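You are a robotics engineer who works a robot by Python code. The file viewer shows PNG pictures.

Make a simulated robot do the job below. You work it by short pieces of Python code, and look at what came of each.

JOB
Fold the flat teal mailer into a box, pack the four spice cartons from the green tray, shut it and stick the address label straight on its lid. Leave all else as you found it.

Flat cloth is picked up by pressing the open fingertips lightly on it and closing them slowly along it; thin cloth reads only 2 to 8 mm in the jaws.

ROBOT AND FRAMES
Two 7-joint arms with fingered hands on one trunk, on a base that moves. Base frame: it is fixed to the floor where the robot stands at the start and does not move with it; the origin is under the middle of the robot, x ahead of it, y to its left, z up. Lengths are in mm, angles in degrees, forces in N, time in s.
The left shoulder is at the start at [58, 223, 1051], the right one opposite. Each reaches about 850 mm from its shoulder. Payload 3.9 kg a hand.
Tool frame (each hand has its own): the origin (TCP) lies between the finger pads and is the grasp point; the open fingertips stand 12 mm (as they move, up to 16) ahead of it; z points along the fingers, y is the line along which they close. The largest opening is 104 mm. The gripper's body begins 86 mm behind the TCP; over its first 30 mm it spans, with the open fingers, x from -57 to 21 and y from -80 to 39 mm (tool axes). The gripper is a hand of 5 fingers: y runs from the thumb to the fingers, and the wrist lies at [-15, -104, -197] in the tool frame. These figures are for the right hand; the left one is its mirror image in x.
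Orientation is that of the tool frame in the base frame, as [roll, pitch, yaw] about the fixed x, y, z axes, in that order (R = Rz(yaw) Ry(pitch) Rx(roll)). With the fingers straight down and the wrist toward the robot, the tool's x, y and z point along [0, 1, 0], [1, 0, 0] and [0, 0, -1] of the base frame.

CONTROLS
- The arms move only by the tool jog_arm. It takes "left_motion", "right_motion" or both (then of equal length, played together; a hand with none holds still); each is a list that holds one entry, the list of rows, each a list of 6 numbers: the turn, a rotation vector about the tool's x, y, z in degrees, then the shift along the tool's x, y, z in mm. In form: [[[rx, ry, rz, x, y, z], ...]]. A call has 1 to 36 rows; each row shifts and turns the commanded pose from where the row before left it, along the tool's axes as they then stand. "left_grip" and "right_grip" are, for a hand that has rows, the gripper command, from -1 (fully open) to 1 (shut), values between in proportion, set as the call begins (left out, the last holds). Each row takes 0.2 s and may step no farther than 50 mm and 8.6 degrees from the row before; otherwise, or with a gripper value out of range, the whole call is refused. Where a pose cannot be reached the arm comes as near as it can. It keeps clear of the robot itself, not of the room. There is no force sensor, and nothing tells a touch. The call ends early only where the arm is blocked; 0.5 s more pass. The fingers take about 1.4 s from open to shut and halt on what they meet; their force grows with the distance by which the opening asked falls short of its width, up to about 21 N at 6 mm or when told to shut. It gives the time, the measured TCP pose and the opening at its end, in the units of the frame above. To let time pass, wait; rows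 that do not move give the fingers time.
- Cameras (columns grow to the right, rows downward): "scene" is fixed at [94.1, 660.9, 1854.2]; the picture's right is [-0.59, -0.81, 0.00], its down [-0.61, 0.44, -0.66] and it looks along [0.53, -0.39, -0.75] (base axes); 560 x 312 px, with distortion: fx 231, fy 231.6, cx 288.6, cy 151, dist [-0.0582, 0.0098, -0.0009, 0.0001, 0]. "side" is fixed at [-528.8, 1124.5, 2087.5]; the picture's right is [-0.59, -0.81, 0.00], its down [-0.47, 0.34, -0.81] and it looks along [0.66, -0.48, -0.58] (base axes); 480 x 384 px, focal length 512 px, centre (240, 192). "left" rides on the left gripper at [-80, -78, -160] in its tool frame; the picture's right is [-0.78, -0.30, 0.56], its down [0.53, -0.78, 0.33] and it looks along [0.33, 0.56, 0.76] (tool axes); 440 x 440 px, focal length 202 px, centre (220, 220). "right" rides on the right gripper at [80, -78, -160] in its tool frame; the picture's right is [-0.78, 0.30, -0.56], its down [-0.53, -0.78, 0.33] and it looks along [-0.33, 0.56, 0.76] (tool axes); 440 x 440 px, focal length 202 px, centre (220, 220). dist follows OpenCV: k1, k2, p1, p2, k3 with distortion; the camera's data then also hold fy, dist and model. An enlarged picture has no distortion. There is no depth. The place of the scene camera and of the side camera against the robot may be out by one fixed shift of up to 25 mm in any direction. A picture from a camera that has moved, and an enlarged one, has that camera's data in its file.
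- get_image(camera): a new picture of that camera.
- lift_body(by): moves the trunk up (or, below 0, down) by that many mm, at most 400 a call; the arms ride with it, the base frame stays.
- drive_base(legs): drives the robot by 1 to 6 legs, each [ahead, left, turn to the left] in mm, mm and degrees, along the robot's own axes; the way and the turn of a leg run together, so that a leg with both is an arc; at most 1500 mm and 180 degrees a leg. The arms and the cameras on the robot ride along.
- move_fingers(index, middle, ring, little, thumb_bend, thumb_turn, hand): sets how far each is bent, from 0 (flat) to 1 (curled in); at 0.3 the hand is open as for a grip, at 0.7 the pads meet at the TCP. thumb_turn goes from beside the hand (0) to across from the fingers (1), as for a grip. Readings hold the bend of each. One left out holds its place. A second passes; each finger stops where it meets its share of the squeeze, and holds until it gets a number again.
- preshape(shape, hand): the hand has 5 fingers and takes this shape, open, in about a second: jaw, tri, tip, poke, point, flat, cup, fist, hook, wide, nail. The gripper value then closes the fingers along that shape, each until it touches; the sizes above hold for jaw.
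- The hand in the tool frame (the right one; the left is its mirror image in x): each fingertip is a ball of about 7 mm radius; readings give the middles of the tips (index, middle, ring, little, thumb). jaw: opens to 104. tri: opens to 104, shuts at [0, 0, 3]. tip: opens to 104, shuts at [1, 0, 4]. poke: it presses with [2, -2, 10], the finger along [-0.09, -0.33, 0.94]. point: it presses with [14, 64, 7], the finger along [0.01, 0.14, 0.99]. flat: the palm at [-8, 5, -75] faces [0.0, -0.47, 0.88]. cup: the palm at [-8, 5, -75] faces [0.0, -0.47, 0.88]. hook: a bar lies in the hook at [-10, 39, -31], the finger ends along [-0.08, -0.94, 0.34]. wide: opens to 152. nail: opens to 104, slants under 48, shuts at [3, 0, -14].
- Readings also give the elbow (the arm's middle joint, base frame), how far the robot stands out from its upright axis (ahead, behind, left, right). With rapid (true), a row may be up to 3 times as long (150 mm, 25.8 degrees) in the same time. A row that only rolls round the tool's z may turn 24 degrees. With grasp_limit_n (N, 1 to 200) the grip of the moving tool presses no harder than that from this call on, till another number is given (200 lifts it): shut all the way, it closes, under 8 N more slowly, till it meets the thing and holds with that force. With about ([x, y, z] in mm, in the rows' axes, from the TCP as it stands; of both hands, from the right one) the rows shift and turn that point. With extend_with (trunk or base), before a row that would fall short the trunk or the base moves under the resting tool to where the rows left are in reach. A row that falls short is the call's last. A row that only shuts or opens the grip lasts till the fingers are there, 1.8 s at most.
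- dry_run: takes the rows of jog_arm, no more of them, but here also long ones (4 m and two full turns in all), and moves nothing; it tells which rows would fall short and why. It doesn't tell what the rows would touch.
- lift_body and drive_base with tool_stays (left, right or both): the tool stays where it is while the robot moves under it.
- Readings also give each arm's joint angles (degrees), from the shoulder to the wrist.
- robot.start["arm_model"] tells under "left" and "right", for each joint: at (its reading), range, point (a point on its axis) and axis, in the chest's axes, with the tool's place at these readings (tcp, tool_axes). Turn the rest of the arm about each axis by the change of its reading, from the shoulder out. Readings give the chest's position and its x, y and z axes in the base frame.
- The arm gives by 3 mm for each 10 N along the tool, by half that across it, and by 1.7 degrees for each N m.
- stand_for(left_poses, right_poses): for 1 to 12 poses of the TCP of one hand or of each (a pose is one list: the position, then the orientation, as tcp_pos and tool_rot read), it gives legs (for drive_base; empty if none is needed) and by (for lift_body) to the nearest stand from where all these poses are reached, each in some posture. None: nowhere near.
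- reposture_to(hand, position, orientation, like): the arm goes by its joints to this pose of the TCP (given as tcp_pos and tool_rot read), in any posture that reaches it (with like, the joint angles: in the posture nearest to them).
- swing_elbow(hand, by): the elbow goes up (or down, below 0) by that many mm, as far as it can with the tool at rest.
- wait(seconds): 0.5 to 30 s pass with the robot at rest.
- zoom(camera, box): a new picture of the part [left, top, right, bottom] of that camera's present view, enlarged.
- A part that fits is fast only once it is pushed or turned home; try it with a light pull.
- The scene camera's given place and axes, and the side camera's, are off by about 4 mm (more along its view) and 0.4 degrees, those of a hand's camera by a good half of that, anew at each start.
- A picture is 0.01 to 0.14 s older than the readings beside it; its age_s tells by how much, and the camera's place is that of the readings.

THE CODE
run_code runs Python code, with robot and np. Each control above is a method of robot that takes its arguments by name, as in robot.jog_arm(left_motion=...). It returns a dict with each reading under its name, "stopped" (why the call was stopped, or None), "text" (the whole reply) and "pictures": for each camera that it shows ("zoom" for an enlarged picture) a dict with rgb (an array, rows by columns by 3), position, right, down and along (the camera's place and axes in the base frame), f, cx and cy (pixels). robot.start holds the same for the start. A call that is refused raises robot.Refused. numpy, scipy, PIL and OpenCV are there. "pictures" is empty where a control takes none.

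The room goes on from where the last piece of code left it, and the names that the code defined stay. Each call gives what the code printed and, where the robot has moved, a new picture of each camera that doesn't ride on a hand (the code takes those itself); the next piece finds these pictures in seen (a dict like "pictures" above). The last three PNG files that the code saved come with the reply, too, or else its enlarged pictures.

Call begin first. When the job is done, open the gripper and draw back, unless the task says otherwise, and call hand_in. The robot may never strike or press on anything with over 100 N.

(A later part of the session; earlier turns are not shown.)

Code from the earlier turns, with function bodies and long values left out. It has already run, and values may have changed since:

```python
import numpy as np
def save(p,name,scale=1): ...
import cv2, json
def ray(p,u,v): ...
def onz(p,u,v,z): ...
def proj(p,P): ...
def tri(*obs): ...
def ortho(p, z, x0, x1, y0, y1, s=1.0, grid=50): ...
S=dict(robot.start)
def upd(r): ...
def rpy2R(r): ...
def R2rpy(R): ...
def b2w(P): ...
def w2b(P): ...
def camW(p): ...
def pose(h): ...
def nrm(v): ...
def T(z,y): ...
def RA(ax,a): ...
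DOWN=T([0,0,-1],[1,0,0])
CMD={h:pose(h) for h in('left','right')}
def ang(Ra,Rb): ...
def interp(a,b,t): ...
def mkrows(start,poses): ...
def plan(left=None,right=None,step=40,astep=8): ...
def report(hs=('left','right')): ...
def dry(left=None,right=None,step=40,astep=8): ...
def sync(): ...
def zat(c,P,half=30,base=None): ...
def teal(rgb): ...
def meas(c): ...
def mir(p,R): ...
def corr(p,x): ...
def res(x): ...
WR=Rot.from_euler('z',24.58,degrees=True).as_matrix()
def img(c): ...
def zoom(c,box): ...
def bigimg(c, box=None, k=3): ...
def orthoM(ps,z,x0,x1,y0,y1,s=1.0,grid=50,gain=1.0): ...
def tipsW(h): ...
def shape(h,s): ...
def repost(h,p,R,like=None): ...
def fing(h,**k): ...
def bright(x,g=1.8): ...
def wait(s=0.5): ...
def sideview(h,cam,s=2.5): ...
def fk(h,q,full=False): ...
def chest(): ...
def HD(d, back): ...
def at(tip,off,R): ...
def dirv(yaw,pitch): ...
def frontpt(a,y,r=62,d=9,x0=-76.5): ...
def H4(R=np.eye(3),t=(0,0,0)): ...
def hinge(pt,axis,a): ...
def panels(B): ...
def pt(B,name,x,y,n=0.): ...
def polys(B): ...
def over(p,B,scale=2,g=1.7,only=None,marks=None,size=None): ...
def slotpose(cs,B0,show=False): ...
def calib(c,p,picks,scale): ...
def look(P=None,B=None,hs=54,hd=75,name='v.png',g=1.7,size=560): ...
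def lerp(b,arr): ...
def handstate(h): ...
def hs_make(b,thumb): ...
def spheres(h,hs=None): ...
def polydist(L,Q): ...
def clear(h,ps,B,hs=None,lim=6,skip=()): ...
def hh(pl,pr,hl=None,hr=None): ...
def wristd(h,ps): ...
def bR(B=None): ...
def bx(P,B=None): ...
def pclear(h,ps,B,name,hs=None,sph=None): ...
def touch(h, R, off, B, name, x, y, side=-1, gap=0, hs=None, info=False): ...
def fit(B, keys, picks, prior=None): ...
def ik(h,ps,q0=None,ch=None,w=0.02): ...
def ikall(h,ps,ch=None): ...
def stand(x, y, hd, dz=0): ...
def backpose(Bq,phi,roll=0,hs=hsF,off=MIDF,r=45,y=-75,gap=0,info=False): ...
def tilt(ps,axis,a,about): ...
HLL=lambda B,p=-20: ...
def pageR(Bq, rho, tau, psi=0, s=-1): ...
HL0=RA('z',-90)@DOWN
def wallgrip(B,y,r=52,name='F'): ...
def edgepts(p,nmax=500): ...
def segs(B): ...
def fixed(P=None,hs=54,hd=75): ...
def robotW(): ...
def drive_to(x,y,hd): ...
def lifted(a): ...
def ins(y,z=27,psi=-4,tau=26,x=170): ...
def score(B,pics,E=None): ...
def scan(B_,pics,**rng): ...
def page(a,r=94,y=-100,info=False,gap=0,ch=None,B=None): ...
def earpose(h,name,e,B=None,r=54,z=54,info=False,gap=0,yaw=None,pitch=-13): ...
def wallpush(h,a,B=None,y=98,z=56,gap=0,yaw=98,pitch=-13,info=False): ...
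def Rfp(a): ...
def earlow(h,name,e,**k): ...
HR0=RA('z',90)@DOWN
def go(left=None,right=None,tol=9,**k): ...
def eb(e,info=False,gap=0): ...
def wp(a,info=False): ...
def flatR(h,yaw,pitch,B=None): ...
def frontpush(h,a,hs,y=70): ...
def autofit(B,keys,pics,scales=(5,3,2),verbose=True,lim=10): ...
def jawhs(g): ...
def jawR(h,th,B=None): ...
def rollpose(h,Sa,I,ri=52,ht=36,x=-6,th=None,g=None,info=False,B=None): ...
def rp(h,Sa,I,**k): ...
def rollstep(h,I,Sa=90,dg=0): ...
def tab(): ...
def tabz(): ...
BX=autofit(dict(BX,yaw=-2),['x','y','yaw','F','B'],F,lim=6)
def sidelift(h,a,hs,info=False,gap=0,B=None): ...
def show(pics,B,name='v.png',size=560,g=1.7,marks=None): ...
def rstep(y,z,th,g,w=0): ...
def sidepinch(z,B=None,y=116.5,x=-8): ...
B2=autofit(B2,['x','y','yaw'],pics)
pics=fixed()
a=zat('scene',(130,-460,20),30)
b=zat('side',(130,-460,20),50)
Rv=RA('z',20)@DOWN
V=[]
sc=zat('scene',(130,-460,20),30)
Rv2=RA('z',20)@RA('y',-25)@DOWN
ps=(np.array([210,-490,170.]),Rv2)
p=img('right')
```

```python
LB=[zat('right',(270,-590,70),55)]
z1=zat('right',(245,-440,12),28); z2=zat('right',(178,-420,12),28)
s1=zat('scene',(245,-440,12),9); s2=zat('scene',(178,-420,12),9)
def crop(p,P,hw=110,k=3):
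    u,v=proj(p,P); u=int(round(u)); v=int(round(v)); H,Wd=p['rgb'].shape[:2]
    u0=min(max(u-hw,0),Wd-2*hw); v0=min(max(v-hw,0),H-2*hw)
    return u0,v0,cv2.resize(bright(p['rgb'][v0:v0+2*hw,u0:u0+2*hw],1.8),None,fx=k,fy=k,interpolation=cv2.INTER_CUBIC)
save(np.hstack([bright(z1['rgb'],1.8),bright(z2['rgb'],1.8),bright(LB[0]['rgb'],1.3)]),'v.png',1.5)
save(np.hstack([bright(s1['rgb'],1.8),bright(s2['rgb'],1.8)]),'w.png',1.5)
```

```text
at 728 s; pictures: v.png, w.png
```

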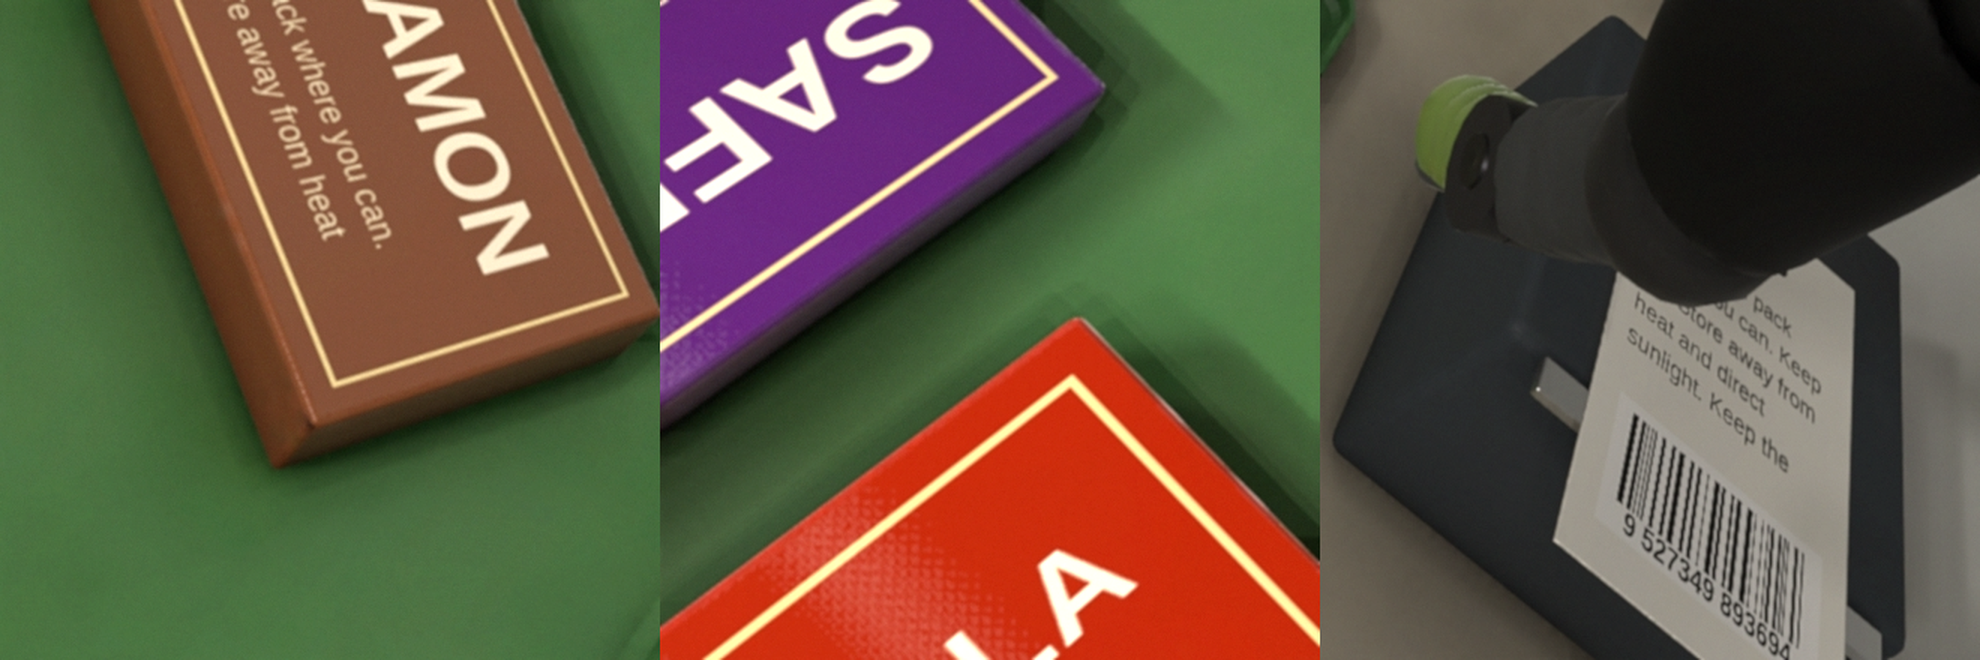

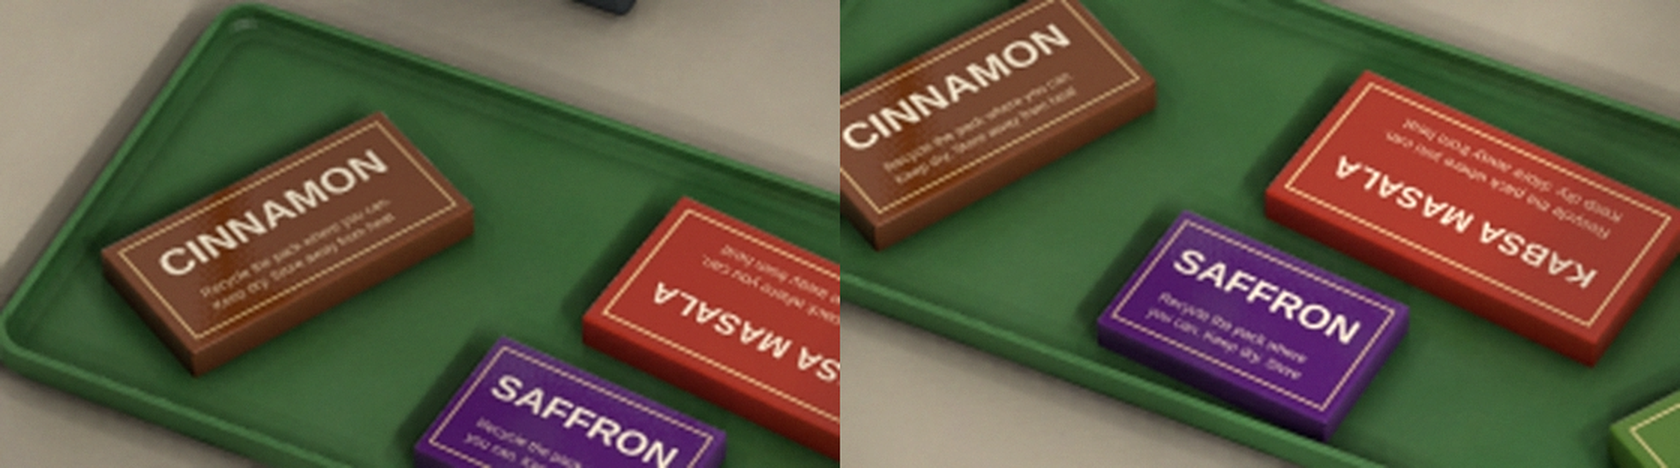

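```python
k=1.5
print('cin top',tri((z1,313/k,424/k),(s1,473/k,210/k)))
print('cin bot',tri((z1,279/k,468/k),(s1,473/k,233/k)))
print('cin top2',tri((z1,659/k,308/k),(s1,383/k,112/k)))
print('saf top',tri((z2,(1104-660)/k,88/k),(s2,(1183-840)/k,211/k)))
print('kab top',tri((z2,(1078-660)/k,317/k),(s2,(1265-840)/k,193/k)))
for nm,pts,z in (('saf',[(1183,211),(1409,308),(1328,420),(1098,320)],19),('kab',[(1265,193),(1368,70),(1597,343)],20)):
    print(nm,[onz(s2,(u-840)/k,v/k,z) for u,v in pts])
print('cin',[onz(s1,u/k,v/k,20) for u,v in ((102,252),(383,112),(473,210),(194,352))])
def vert(p,top,bot,zt):
    P=onz(p,*top,zt); zs=np.arange(-10,zt,0.1); e=[np.linalg.norm(proj(p,[P[0],P[1],z])-bot) for z in zs]; return zt-zs[np.argmin(e)]
print('thick cin',vert(s1,(194/k,352/k),np.array([194/k,376/k]),20),'saf',vert(s2,((1328-840)/k,420/k),np.array([(1327-840)/k,440/k]),19),'kab',vert(s2,((1597-840)/k,343/k),np.array([(1595-840)/k,366/k]),20))
```

```text
cin top (array([ 230.4, -448.2,   19.5]), [0.5, 0.5])
cin bot (array([ 230.7, -448.8,    8.7]), [0.6, 0.6])
cin top2 (array([ 273.4, -468.6,   21.4]), [0.6, 0.6])
saf top (array([ 198.6, -409. ,   18.3]), [0.6, 0.6])
kab top (array([ 180.9, -425.9,   19.7]), [0.4, 0.4])
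saf [array([ 198.9, -408.7,   19. ]), array([ 124.3, -407.8,   19. ]), array([ 124.6, -360.1,   19. ]), array([ 199.3, -360.5,   19. ])]
kab [array([ 181.2, -425.7,   20. ]), array([ 178.5, -484.1,   20. ]), array([  71.4, -421.5,   20. ])]
cin [array([ 317.3, -379.7,   20. ]), array([ 274.8, -470.2,   20. ]), array([ 230.7, -448.1,   20. ]), array([ 272.7, -359.4,   20. ])]
thick cin 10.300000000000068 saf 8.800000000000072 kab 10.000000000000071
at 728 s; pictures: none, as the robot has not moved
```

```python
C={'bay':dict(c=(5,-428.6),a=-29,w=54),'saf':dict(c=(161.5,-384.3),a=0,w=75),'kab':dict(c=(125,-452.8),a=87.6,w=58.5),'cin':dict(c=(273.8,-415),a=-25,w=48.5)}
def gpose(n,z,off=4):
    R=RA('z',C[n]['a'])@DOWN; return (np.r_[C[n]['c'],z]+R@[off,0,0],R)
def gopen(w): return float(np.clip(1-w/52,-1,1))
go(right=[(np.array([60,-440,150.]),RA('z',0)@DOWN),gpose('bay',110)],step=30,astep=8,rg=gopen(76))
go(right=[gpose('bay',42)],step=15)
a=zat('right',(5,-428,20),75)
print(tipsW('right'))
pz=a; im=over(a,None,g=1.5,size=660,marks=[np.r_[t[:2],20] for t in tipsW('right')]) if False else bright(a['rgb'],1.5)
s=zat('scene',(5,-428,20),14)
save(np.hstack([cv2.resize(im,(624,624)),cv2.resize(bright(s['rgb'],1.5),None,fx=2,fy=2)]),'v.png')
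```

```text
right at [   9.4 -426.5  111.1] err [ 2.5 -1.4  1.1] ang 0.4 w 75.8 J [41, 47, -37, 109, 27, -93, 64]
right at [   8.2 -425.6   42.5] err [ 1.2 -0.5  0.5] ang 0.4 w 75.8 J [35, 46, -41, 104, 22, -84, 67]
[[  50.9 -441.9   38.2]
 [  42.3 -456.5   38.4]
 [  33.8 -472.2   42.6]
 [  27.9 -486.    56.5]
 [ -32.  -402.8   39. ]]
at 733 s; pictures: scene, side, v.png
```

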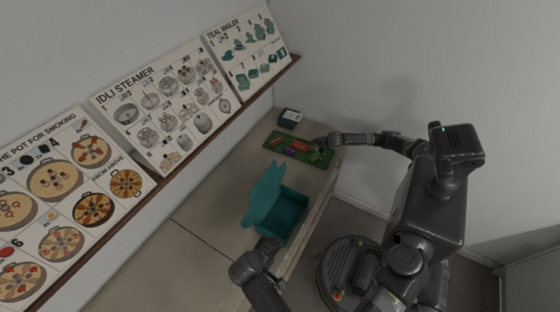

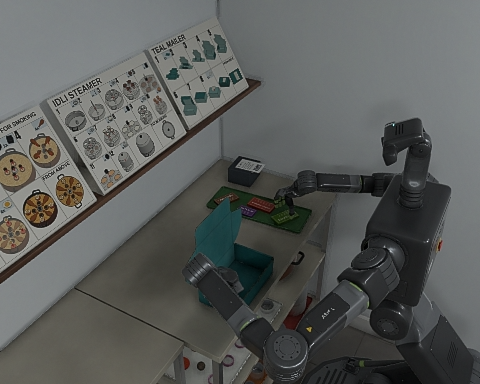

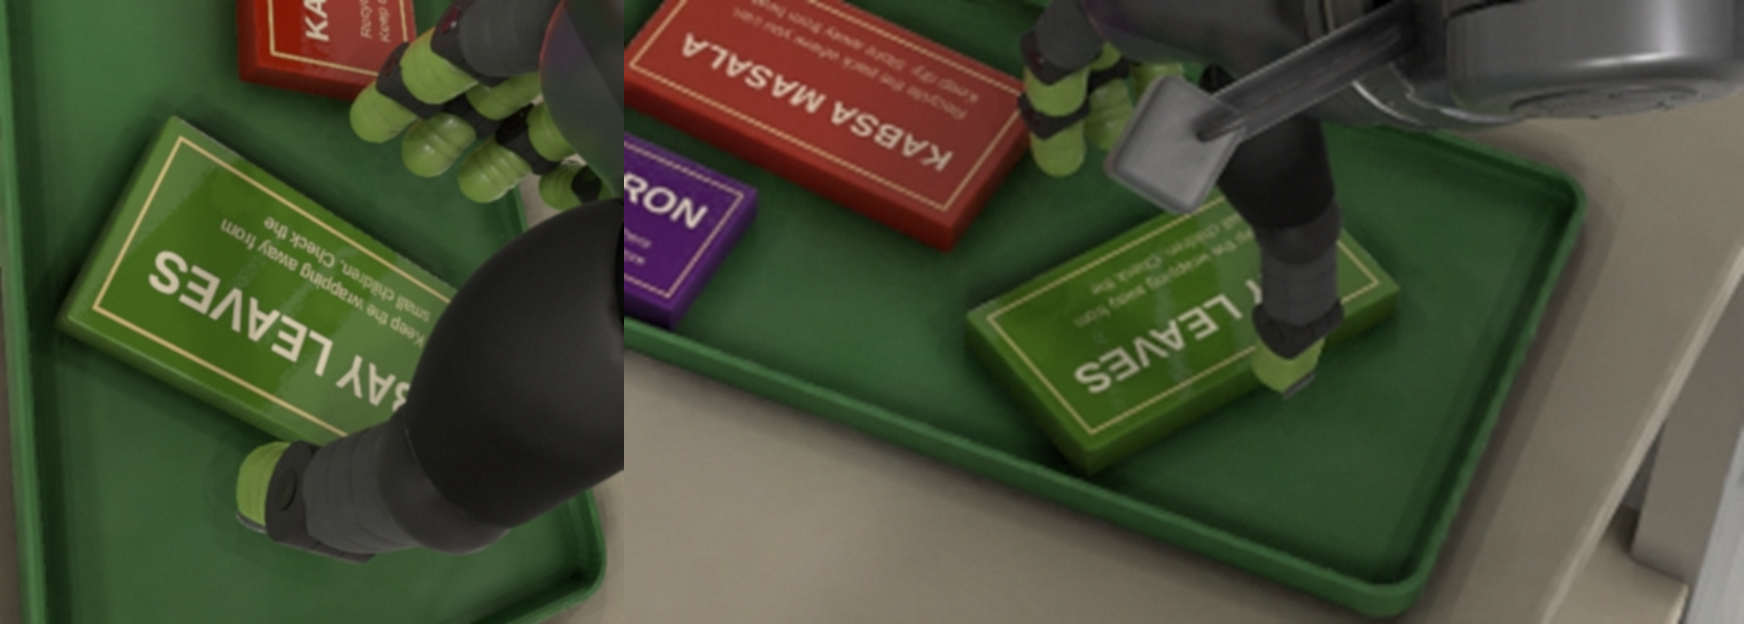

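```python
for z in (26,22,20,18,16,14):
    go(right=[gpose('bay',z)],step=8,quiet=True)
    e=pose('right')[0]-CMD['right'][0]; t=tipsW('right'); print(z,e,t[:,2])
    if e[2]>1.8: break
```

```text
26 [ 1.8 -1.   0.3] [21.9 22.1 26.3 40.3 22.9]
22 [ 3.3 -1.3  0.5] [18.1 18.3 22.5 36.5 19.1]
20 [ 1.2 -1.6  0.7] [16.4 16.6 20.8 34.7 17.2]
18 [ 1.6 -0.2  1.1] [14.7 14.9 19.1 33.1 15.7]
16 [ 1.3 -1.4  1.2] [12.8 13.  17.2 31.2 13.8]
14 [ 2.4 -0.4  0.8] [10.5 11.1 14.9 28.8 11.3]
at 736 s; pictures: scene, side
```

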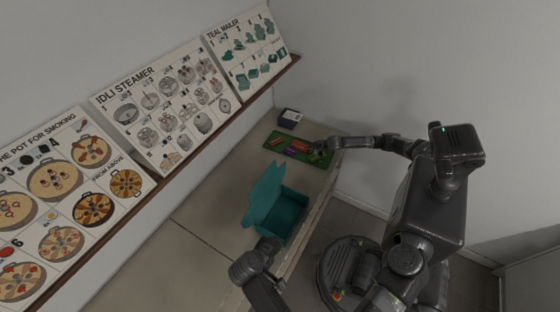

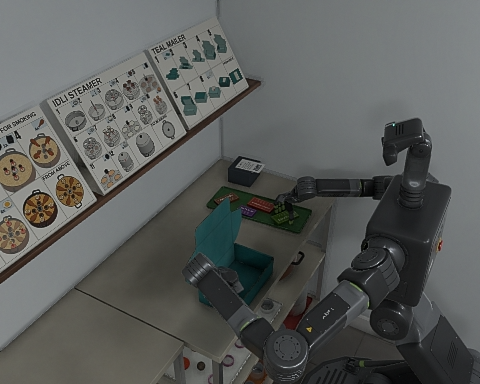

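```python
go(right=[gpose('bay',15.5)],quiet=True)
go(right=[gpose('bay',15.5)],rg=1,grasp_limit_n=9); wait(0.5); report(['right']); print(tipsW('right'))
go(right=[gpose('bay',50)],step=8)
a=zat('right',(5,-428,50),75); s=zat('scene',(5,-428,40),14)
save(np.hstack([cv2.resize(bright(a['rgb'],1.5),(624,624)),cv2.resize(bright(s['rgb'],1.5),None,fx=2,fy=2)]),'v.png')
```

```text
right at [   8.6 -425.5   16.2] err [ 1.6 -0.4  0.7] ang 0.3 w 50.8 J [33, 45, -41, 102, 19, -81, 67]
right at [   8.7 -425.5   16.1] err [ 1.8 -0.4  0.6] ang 0.3 w 49.8 J [33, 45, -41, 102, 19, -81, 67]
[[  39.8 -435.9   12.7]
 [  31.8 -450.4   11.7]
 [  23.3 -464.6   16.8]
 [  13.  -477.5   28.3]
 [ -20.3 -408.8   12.7]]
right at [   9.8 -426.9   50.4] err [ 2.8 -1.8  0.4] ang 0.3 w 49.8 J [36, 47, -41, 105, 23, -85, 67]
at 740 s; pictures: scene, side, v.png
```

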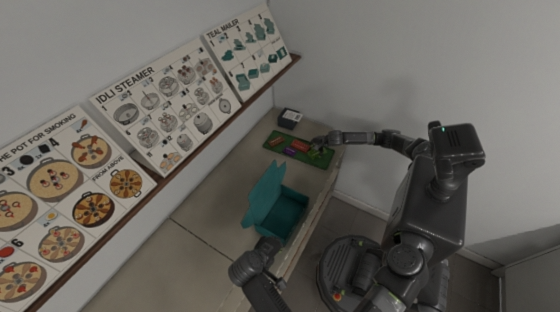

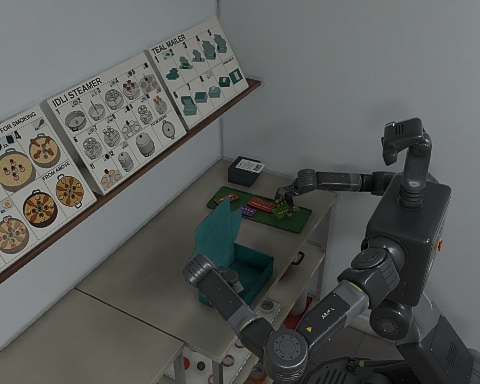

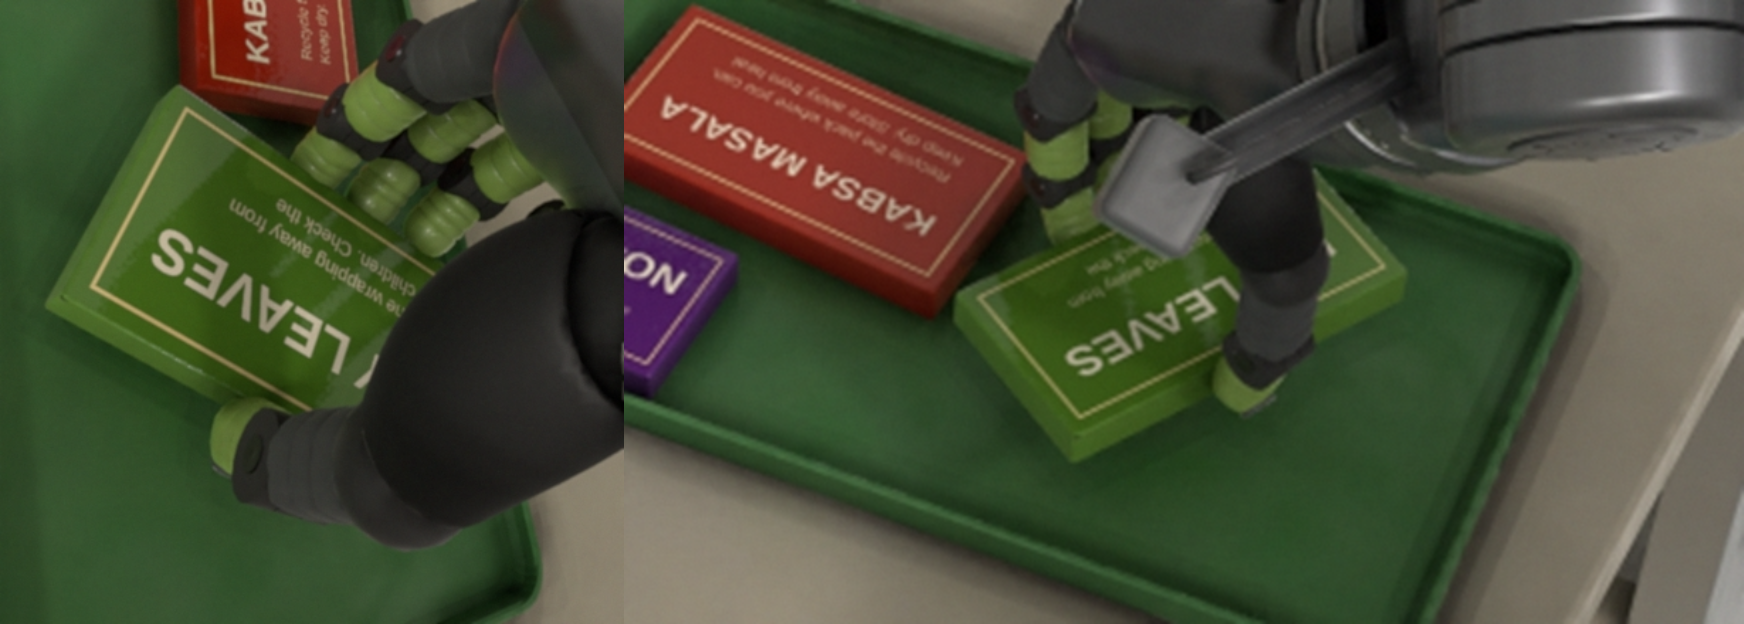

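```python
def ppose(x,y,z,off=4):
    R=bR()@HR0; return (bx([x,y,z])+R@[off,0,0],R)
path=[gpose('bay',130),(np.array([-40,-270,135.]),RA('z',60)@DOWN),ppose(-25,-150,135),ppose(-12,36,130),ppose(0,36,95)]
print(dry(right=path))
ok=go(right=path[:2],step=25,astep=7)
if ok: ok=go(right=path[2:],step=25,astep=7)
pics=fixed(); show(pics+[img('right')],BX,size=480)
```

```text
every row is in reach
right fingertips at the last pose, as now bent (base frame): [[478.0, 435.0, 872.0], [493.0, 442.0, 872.0], [509.0, 449.0, 876.0], [524.0, 453.0, 888.0], [511.0, 378.0, 872.0]]
right at [ -38.3 -272.7  135.2] err [ 1.7 -2.7  0.2] ang 0.4 w 49.6 J [50, 46, -43, 107, 75, -74, -15]
right at [-16.3  34.5  95.3] err [-0.4  0.2  0.3] ang 0.2 w 49.9 J [65, -1, -62, 65, 74, -70, -36]
at 748 s; pictures: scene, side, v.png
```

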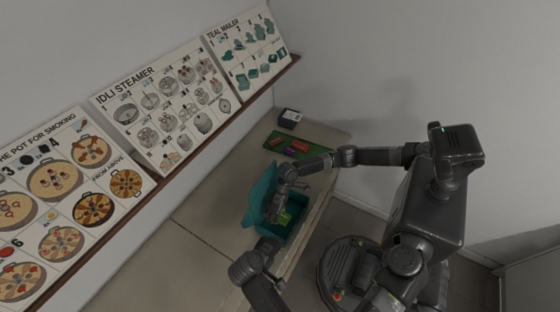

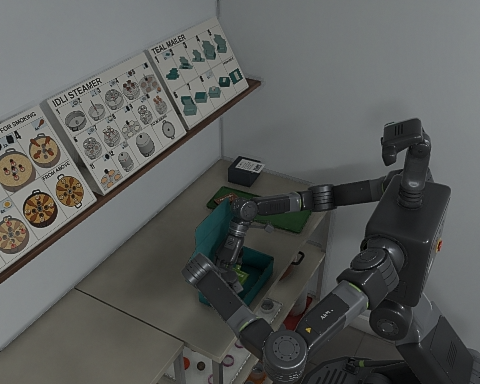

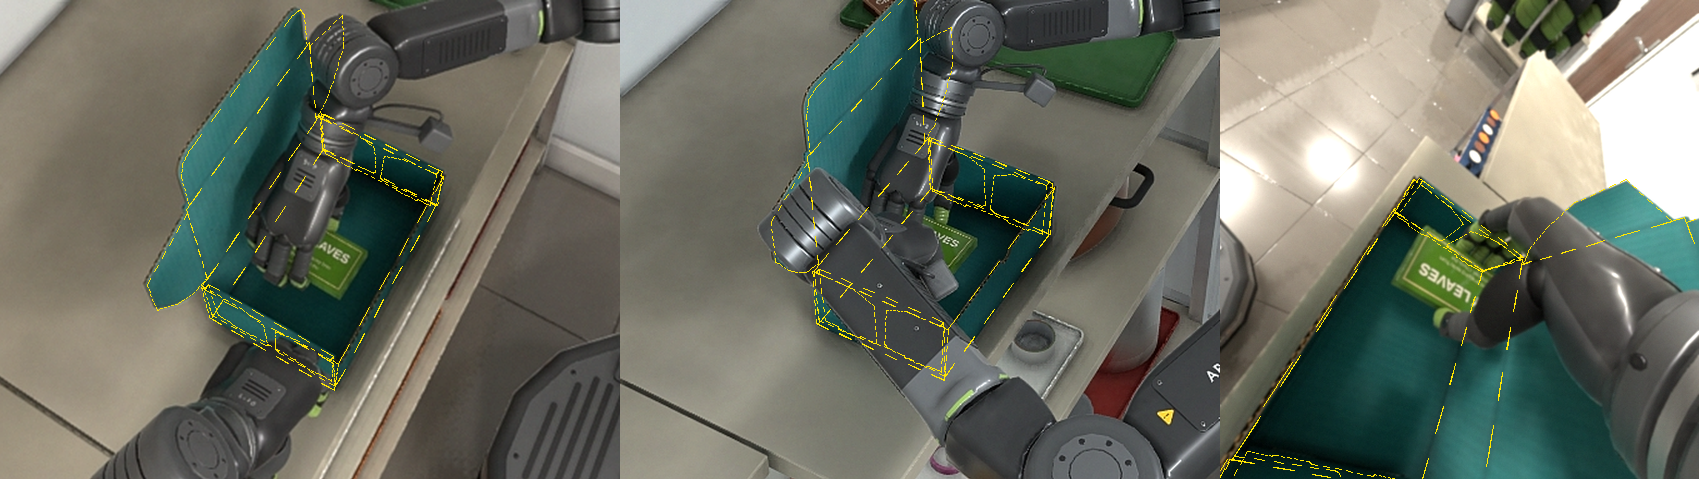

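```python
ok=go(right=[ppose(1,36,30),],step=15)
ok=go(right=[ppose(1,36,14.3),],step=5)
go(right=[CMD['right']],rg=gopen(72)); 
go(right=[ppose(-6,34,70),ppose(-15,30,130)],step=20)
a=img('right')
path=[ppose(-25,-150,135),(np.array([-20,-290,135.]),RA('z',50)@DOWN),gpose('saf',120,5),gpose('saf',45,5)]
print(dry(right=path))
go(right=path[:2],step=30,astep=8,rg=gopen(100))
go(right=path[2:],step=25,astep=8)
print(tipsW('right'))
b=zat('right',(161,-384,20),75); s=zat('scene',(161,-384,20),14)
t=tipsW('right'); mk=[np.r_[q[:2],18] for q in t]
save(np.hstack([over(a,BX,size=624),over(b,None,size=624,marks=mk)]),'v.png')
look(B=BX,name='w.png')
```

```text
right at [-13.5  34.8  30.6] err [1.4 0.5 0.6] ang 0.2 w 49.9 J [64, -1, -71, 58, 79, -60, -42]
right at [-13.6  34.3  15.9] err [1.3 0.  1.6] ang 0.2 w 49.5 J [64, -1, -75, 56, 82, -57, -43]
right at [-13.5  34.2  16. ] err [ 1.4 -0.1  1.7] ang 0.3 w 73.4 J [64, -1, -75, 56, 82, -57, -43]
right at [-31.1  27.1 130.8] err [-0.2 -1.2  0.8] ang 0.3 w 73.5 J [73, 4, -72, 73, 83, -66, -29]
every row is in reach
right fingertips at the last pose, as now bent (base frame): [[868.0, 130.0, 822.0], [875.0, 115.0, 822.0], [882.0, 100.0, 825.0], [891.0, 87.0, 839.0], [792.0, 88.0, 823.0]]
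right at [ -18.9 -290.3  136.1] err [ 1.1 -0.3  1.1] ang 0.0 w 97.7 J [63, 54, -63, 106, 77, -61, -3]
right at [ 162.6 -380.5   44.5] err [ 1.1 -1.2 -0.5] ang 0.2 w 97.7 J [65, 34, -66, 63, 48, -53, 31]
[[ 216.5 -374.7   40.3]
 [ 220.  -391.6   40.5]
 [ 219.7 -407.1   43.9]
 [ 218.6 -423.2   61.9]
 [ 104.4 -380.    42.6]]
at 760 s; pictures: scene, side, v.png, w.png
```

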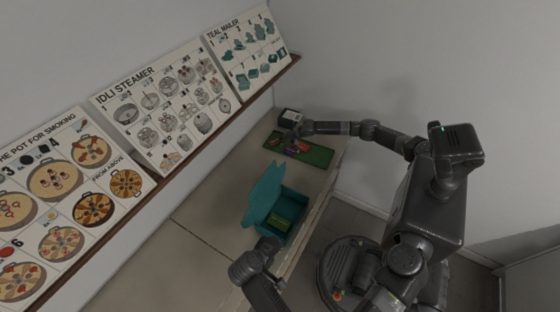

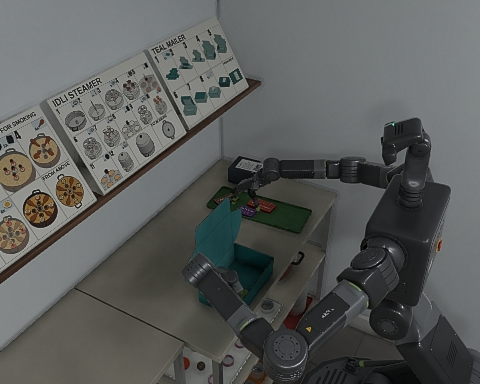

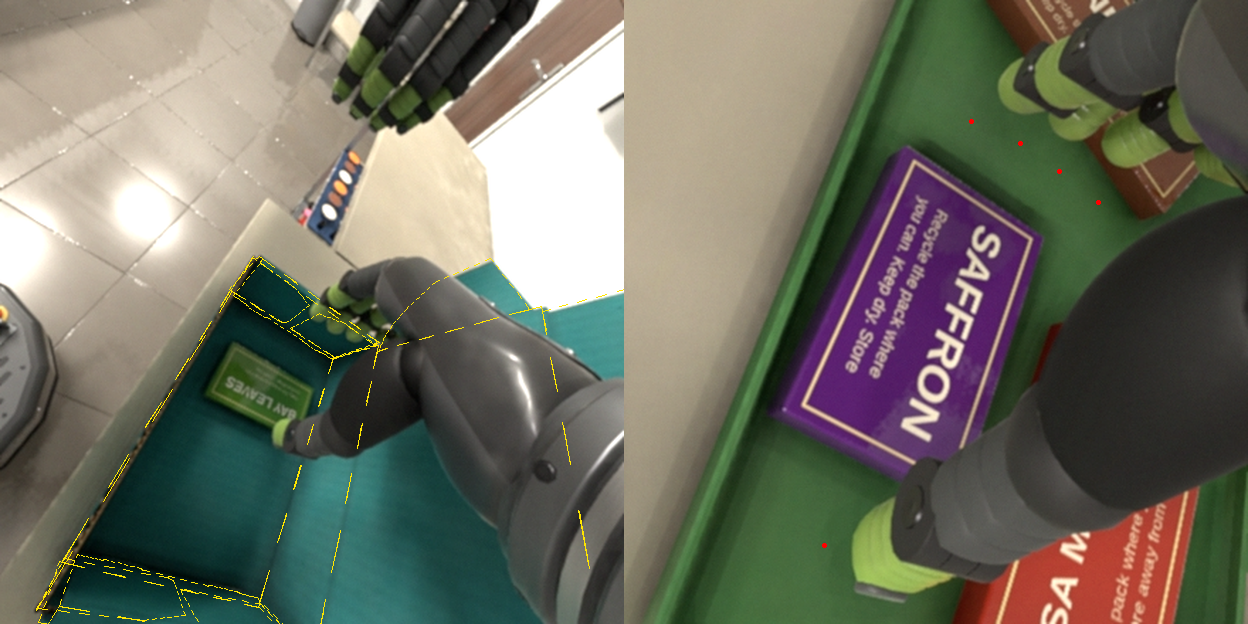

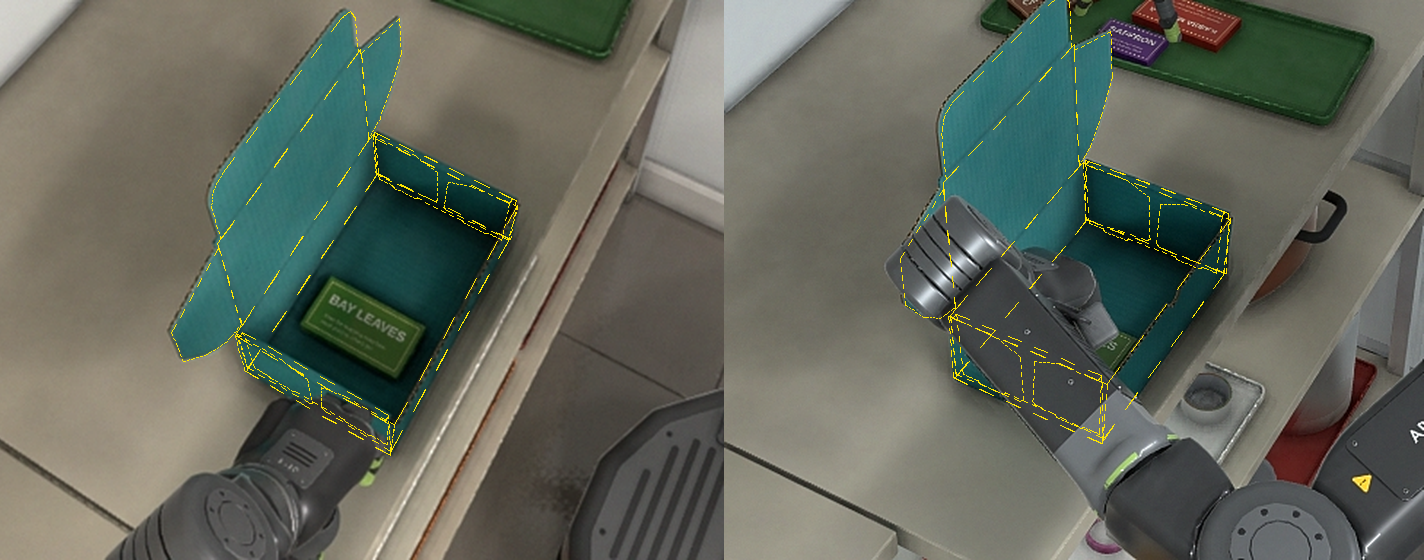

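```python
go(right=[gpose('saf',22,4),gpose('saf',15.5,4)],step=8); print(tipsW('right'))
go(right=[CMD['right']],rg=1,grasp_limit_n=8); wait(0.5); report(['right']); print(tipsW('right'))
go(right=[gpose('saf',50,4)],step=8)
a=zat('right',(161,-384,50),85); s=zat('scene',(161,-384,40),14)
save(np.hstack([cv2.resize(bright(a['rgb'],1.5),(624,624)),cv2.resize(bright(s['rgb'],1.5),None,fx=2,fy=2)]),'v.png')
```

```text
right at [ 164.2 -380.6   16.6] err [ 2.7 -0.3  1.1] ang 0.3 w 97.6 J [63, 32, -66, 59, 48, -50, 30]
[[ 218.1 -374.7   12.5]
 [ 221.6 -391.7   12.7]
 [ 221.4 -407.1   16.1]
 [ 220.2 -423.3   34.1]
 [ 106.  -380.1   14.6]]
right at [ 164.  -380.4   16.4] err [ 2.5 -0.1  0.9] ang 0.3 w 75.4 J [63, 32, -66, 59, 48, -50, 30]
right at [ 164.1 -380.3   16.6] err [2.6 0.  1.1] ang 0.3 w 76.0 J [63, 32, -66, 59, 48, -50, 30]
[[ 213.2 -375.    10.9]
 [ 210.6 -391.1   12.2]
 [ 210.2 -407.2   15.8]
 [ 209.6 -423.3   29.8]
 [ 125.  -380.1   13.5]]
right at [ 164.1 -381.7   50.1] err [ 2.6 -1.4  0.1] ang 0.2 w 74.5 J [65, 34, -64, 63, 48, -54, 31]
at 764 s; pictures: scene, side, v.png
```

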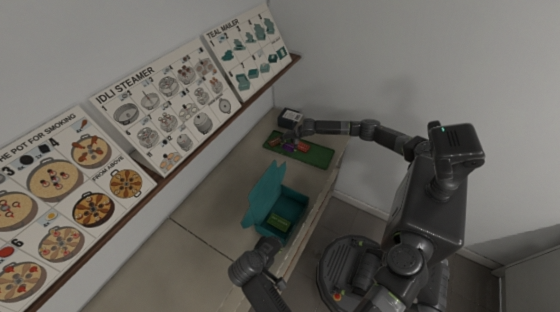

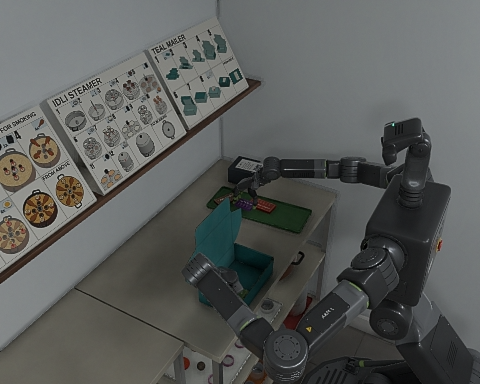

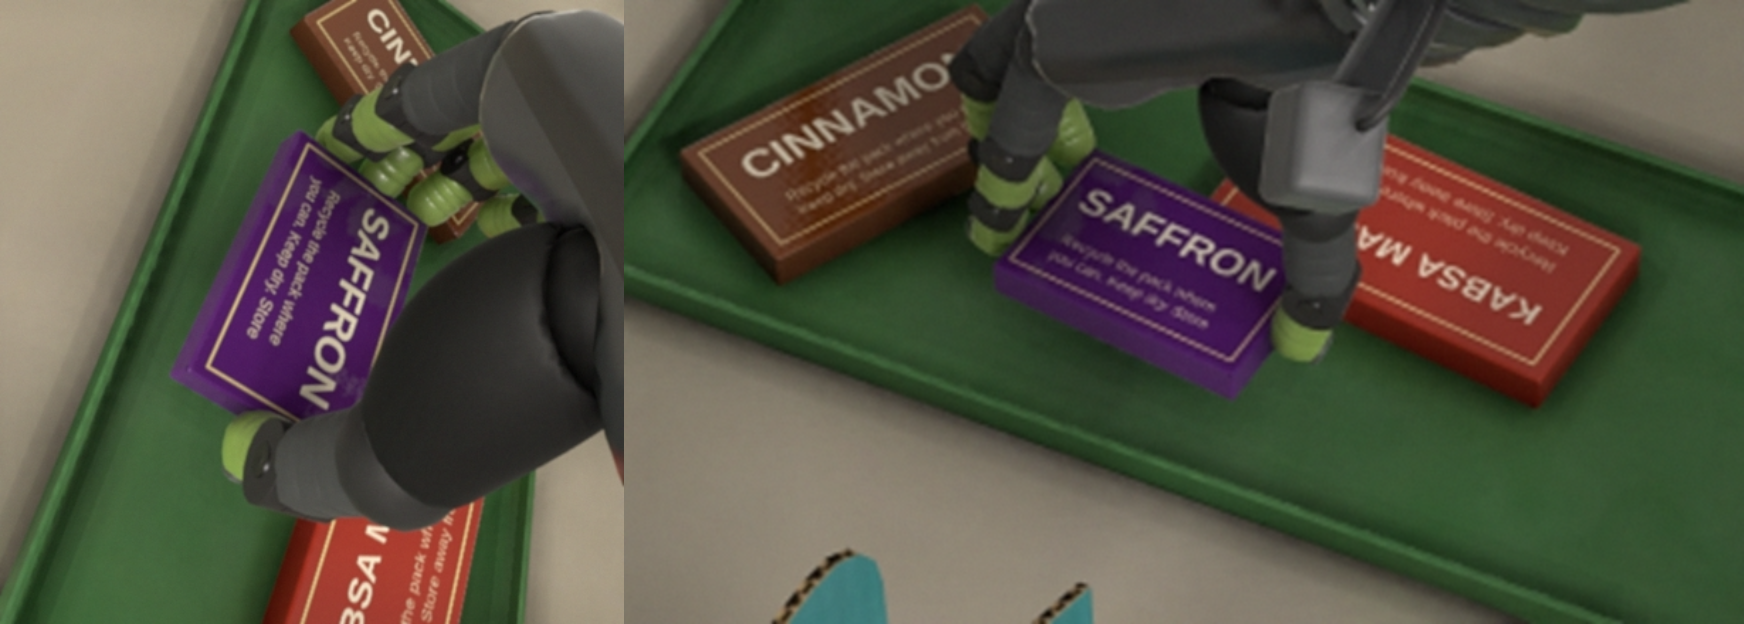

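```python
path=[gpose('saf',130),(np.array([-30,-300,135.]),RA('z',50)@DOWN),ppose(-25,-150,135),ppose(-12,39,130),ppose(0,39,95),ppose(0,39,42)]
print(dry(right=path))
ok=go(right=path[:2],step=25,astep=7)
if ok: ok=go(right=path[2:],step=22,astep=7)
for z in (34,31,29,27):
    go(right=[ppose(0,39,z)],step=5,quiet=True); e=pose('right')[0]-CMD['right'][0]; print(z,e,S['right_grip_width'],tipsW('right')[:,2])
    if e[2]>1.5: break
a=zat('right',bx([0,40,25]),80); s=zat('scene',bx([0,20,25]),26)
save(np.hstack([cv2.resize(bright(a['rgb'],1.5),(624,624)),cv2.resize(bright(s['rgb'],1.5),None,fx=2,fy=2)]),'v.png')
```

```text
every row is in reach
right fingertips at the last pose, as now bent (base frame): [[471.0, 454.0, 817.0], [487.0, 458.0, 819.0], [503.0, 464.0, 823.0], [516.0, 470.0, 837.0], [512.0, 376.0, 820.0]]
right at [ -28.6 -302.3  135.4] err [ 1.4 -2.3  0.4] ang 0.5 w 74.3 J [62, 57, -62, 109, 77, -60, -4]
right at [-14.2  36.   42.5] err [ 1.7 -1.3  0.5] ang 0.2 w 74.3 J [66, -1, -73, 60, 82, -60, -40]
34 [ 2.1 -0.5  1.1] 74.3 [29.4 30.7 34.8 48.4 32.3]
31 [-0.1 -0.7  0.8] 74.3 [26.1 27.4 31.5 45.1 29. ]
29 [0.3 0.4 1.6] 74.3 [24.9 26.2 30.3 43.9 27.8]
at 774 s; pictures: scene, side, v.png
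```

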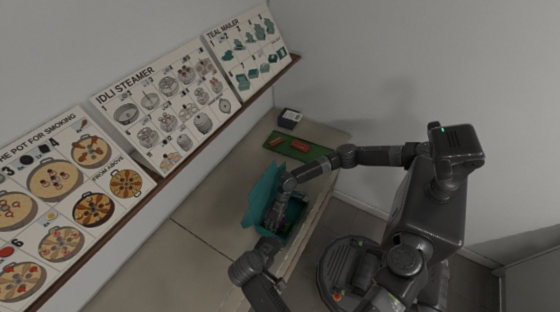

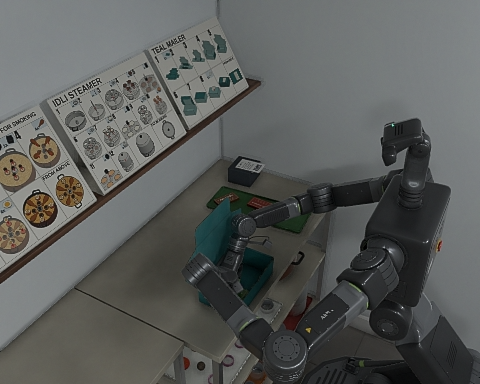

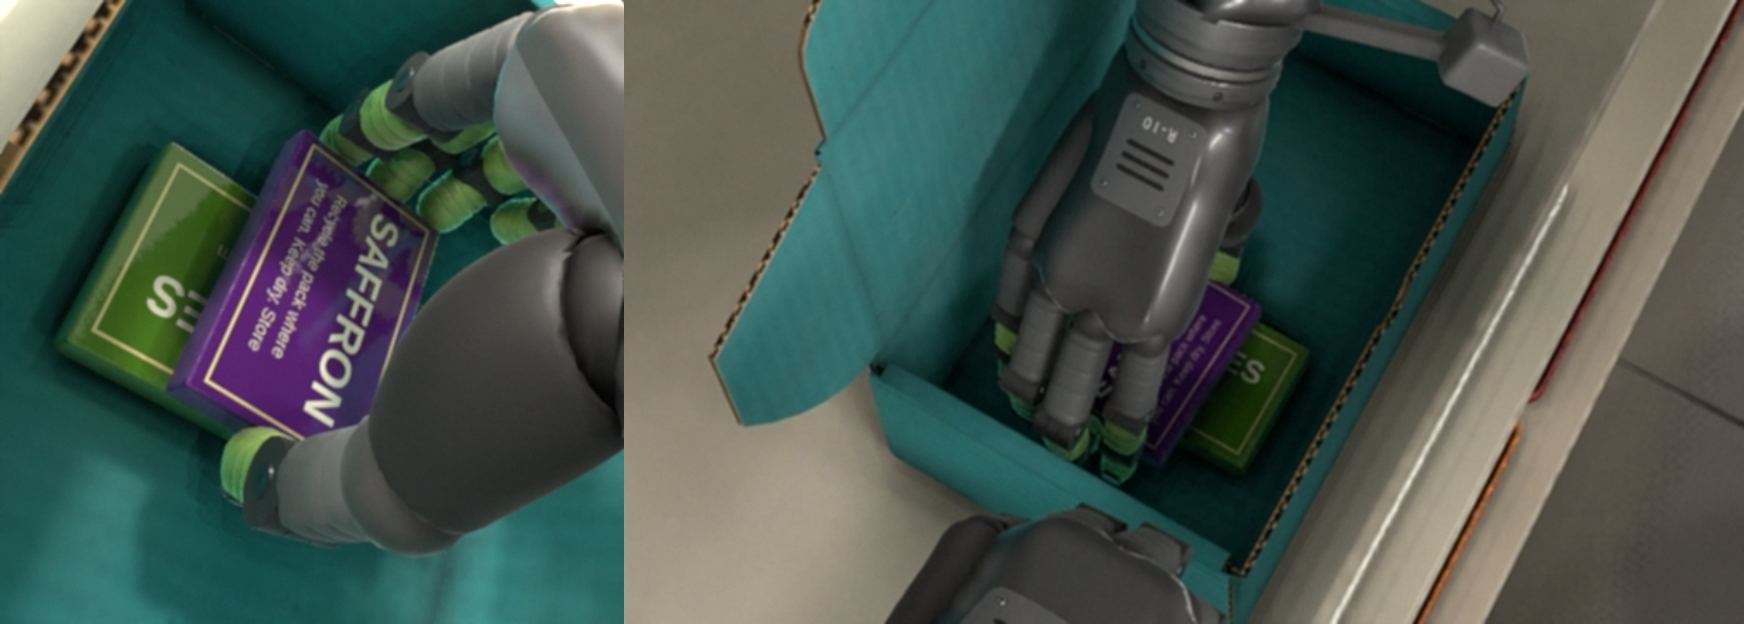

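```python
go(right=[ppose(0,39,27.5)],step=5)
go(right=[CMD['right']],rg=gopen(90))
go(right=[ppose(-4,38,70),ppose(-15,30,130)],step=20)
a=img('right')
path=[ppose(-25,-150,135),(np.array([-20,-300,135.]),RA('z',88)@DOWN),gpose('kab',130),gpose('kab',45)]
print(dry(right=path))
print(ikall('right',gpose('kab',16),chest()))
look(B=BX,name='w.png')
```

```text
right at [-14.8  37.6  28.7] err [1.1 0.3 1.2] ang 0.2 w 74.3 J [66, -1, -75, 58, 83, -58, -41]
right at [-15.1  36.4  28.6] err [ 0.8 -0.9  1.1] ang 0.2 w 92.1 J [66, -1, -75, 58, 83, -58, -41]
right at [-30.1  26.6 129.8] err [ 0.8 -1.7 -0.2] ang 0.2 w 92.7 J [73, 4, -72, 73, 83, -66, -29]
right hand would fall short: row 15, 17, 18 (row 15: the arm is stretched; short by 25.0 mm and 0.0 degrees; the last pose is in reach with the trunk moved by -200.0 mm; with extend_with the robot looks for a place from which the rows are in reach)
right fingertips at the last pose, as now bent (base frame): [[801.0, 67.0, 820.0], [816.0, 76.0, 821.0], [832.0, 82.0, 825.0], [845.0, 89.0, 842.0], [846.0, -26.0, 822.0]]
[]
at 778 s; pictures: scene, side, w.png
```

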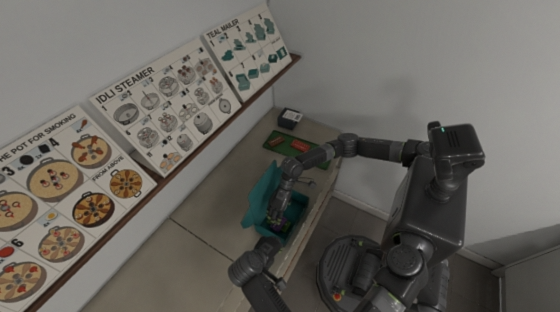

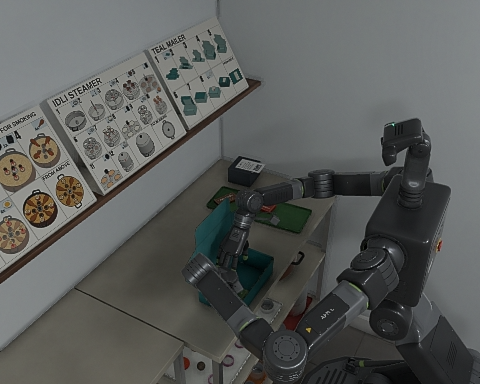

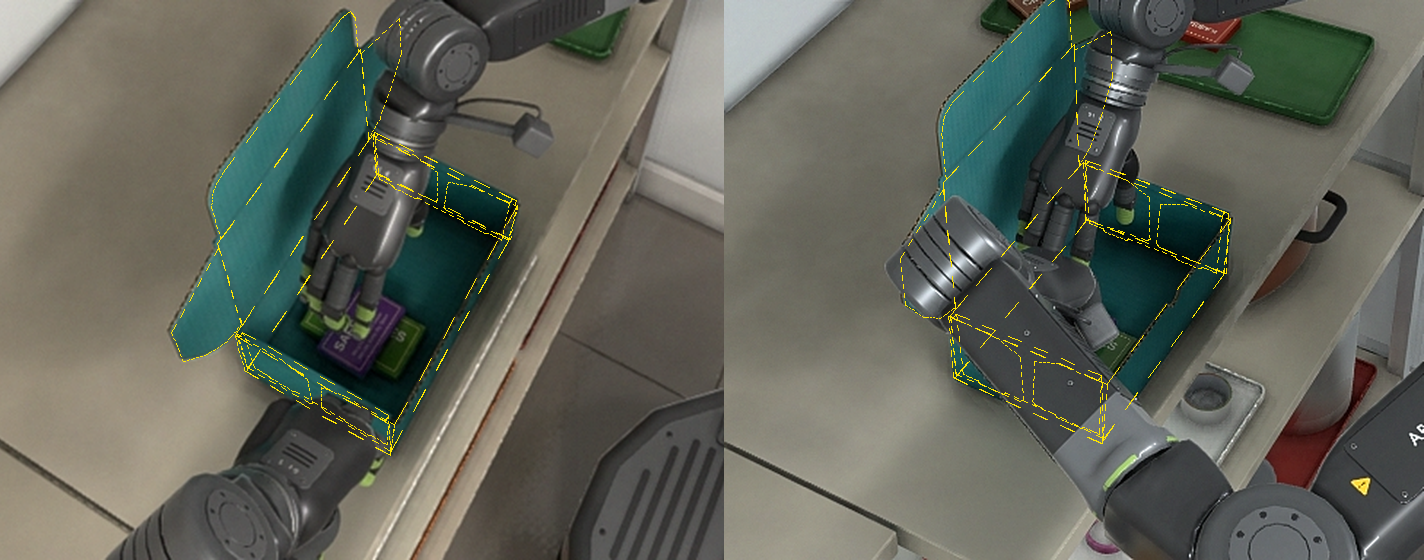

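```python
print(chest(),robotW())
for sx,sy,dz in((-475,-150,0),(-475,-150,-80),(-475,-150,-140),(-470,-170,-100)):
    ch=stand(sx,sy,0,dz); print(sx,sy,dz,ch[0])
    for ps in (gpose('kab',16),gpose('cin',16),ppose(0,-50,16),(np.array([-20,-300,135.]),RA('z',70)@DOWN)):
        print('   ',ikall('right',ps,ch)[:1])
print(robot.stand_for(right_poses=[[*map(float,w2b(p)),*map(float,R2rpy(WR@R))] for p,R in (gpose('kab',16),gpose('cin',16),ppose(0,-50,16))])['text'])
```

```text
(array([-516.2, -112. ,  393.1]), array([[ 1., -0.,  0.],
       [ 0.,  1.,  0.],
       [-0., -0.,  1.]])) [-502.7 -113.7    0.3]
-475 -150 0 [-489. -150.  380.]
    [([75, 19, -28, 7, 69, -88, -107], [-149, -469, 292])]
    []
    [([61, 9, -70, 74, 76, -62, -36], [-173, -405, 206])]
    [([64, 50, -59, 106, 88, -67, -23], [-252, -614, 277])]
-475 -150 -80 [-464.1 -150.   300. ]
    [([75, 36, -49, 47, 95, -91, -83], [-171, -555, 197])]
    [([80, 17, -57, 39, 32, -66, 47], [-120, -452, 207])]
    [([74, 13, -72, 87, 79, -66, -24], [-129, -427, 167])]
    [([79, 53, -58, 111, 94, -73, -15], [-224, -625, 234])]
-475 -150 -140 [-445.1 -150.   240. ]
    [([82, 42, -53, 58, 101, -93, -74], [-166, -583, 160])]
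    [([88, 23, -60, 52, 37, -76, 50], [-106, -485, 167])]
    [([84, 14, -71, 93, 83, -69, -16], [-99, -434, 141])]
    [([91, 53, -57, 113, 101, -78, -10], [-201, -627, 204])]
-470 -170 -100 [-452.9 -170.   280. ]
    [([76, 39, -52, 56, 98, -89, -76], [-168, -588, 181])]
    [([82, 19, -60, 47, 33, -71, 51], [-111, -482, 191])]
    [([78, 10, -72, 88, 79, -67, -19], [-111, -433, 159])]
    [([84, 51, -59, 114, 95, -74, -10], [-201, -638, 226])]
legs: [[75.0, 0.0, 0.0]]
by: -200.0
at 778 s; pictures: scene, side
```

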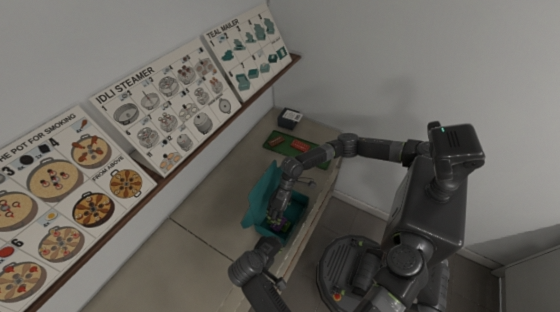

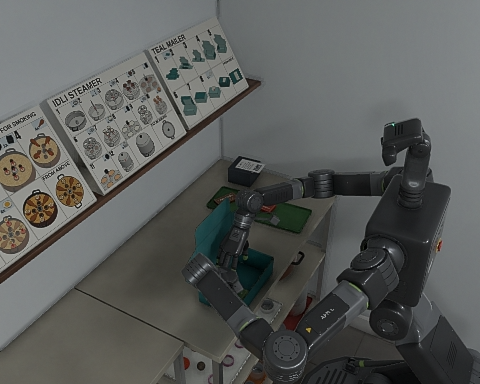

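```python
go(right=[ppose(-25,-150,150),(np.array([-40,-280,250.]),RA('z',80)@DOWN)],step=30)
go(left=[(np.array([-130,270,280.]),HL0)],step=30)
drive_to(-478,-140,0)
upd(robot.lift_body(by=-110)); sync(); report(); print(chest(),robotW())
path=[gpose('kab',130),gpose('kab',45),gpose('kab',16)]
print(dry(right=path)); print(ikall('right',gpose('cin',16),chest()))
print(b2w(np.array(S['right_elbow'])))
```

```text
right at [ -36.8 -278.8  250. ] err [3.2 1.2 0. ] ang 0.4 w 92.7 J [76, 49, -57, 99, 102, -80, -33]
left at [-128.4  270.6  281. ] err [1.6 0.6 1. ] ang 0.2 w 46.6 J [69, 77, -46, 94, 122, -99, -66]
robot [-477.2 -140.4    0.4]
left at [-105.7  244.   171.7] err [0. 0. 0.] ang 0.0 w 46.6 J [50, 77, -14, 101, 121, -104, -60]
right at [ -14.7 -306.7  142.9] err [0. 0. 0.] ang 0.0 w 92.7 J [70, 45, -37, 107, 96, -92, -26]
(array([-457.5, -140.4,  281.2]), array([[ 1. , -0. ,  0.2],
       [ 0. ,  1. ,  0. ],
       [-0.2, -0. ,  1. ]])) [-477.2 -140.4    0.5]
every row is in reach
right fingertips at the last pose, as now bent (base frame): [[799.0, 68.0, 788.0], [814.0, 76.0, 789.0], [830.0, 82.0, 793.0], [844.0, 89.0, 810.0], [844.0, -26.0, 790.0]]
[([82, 20, -58, 45, 34, -69, 47], [-117, -461, 193]), ([97, 23, -101, 45, -114, 57, -121], [-110, -473, 261]), ([75, -10, 33, 45, 138, 67, -169], [-117, -315, 159])]
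[-201.5 -588.8  172.2]
at 786 s; pictures: scene, side
```

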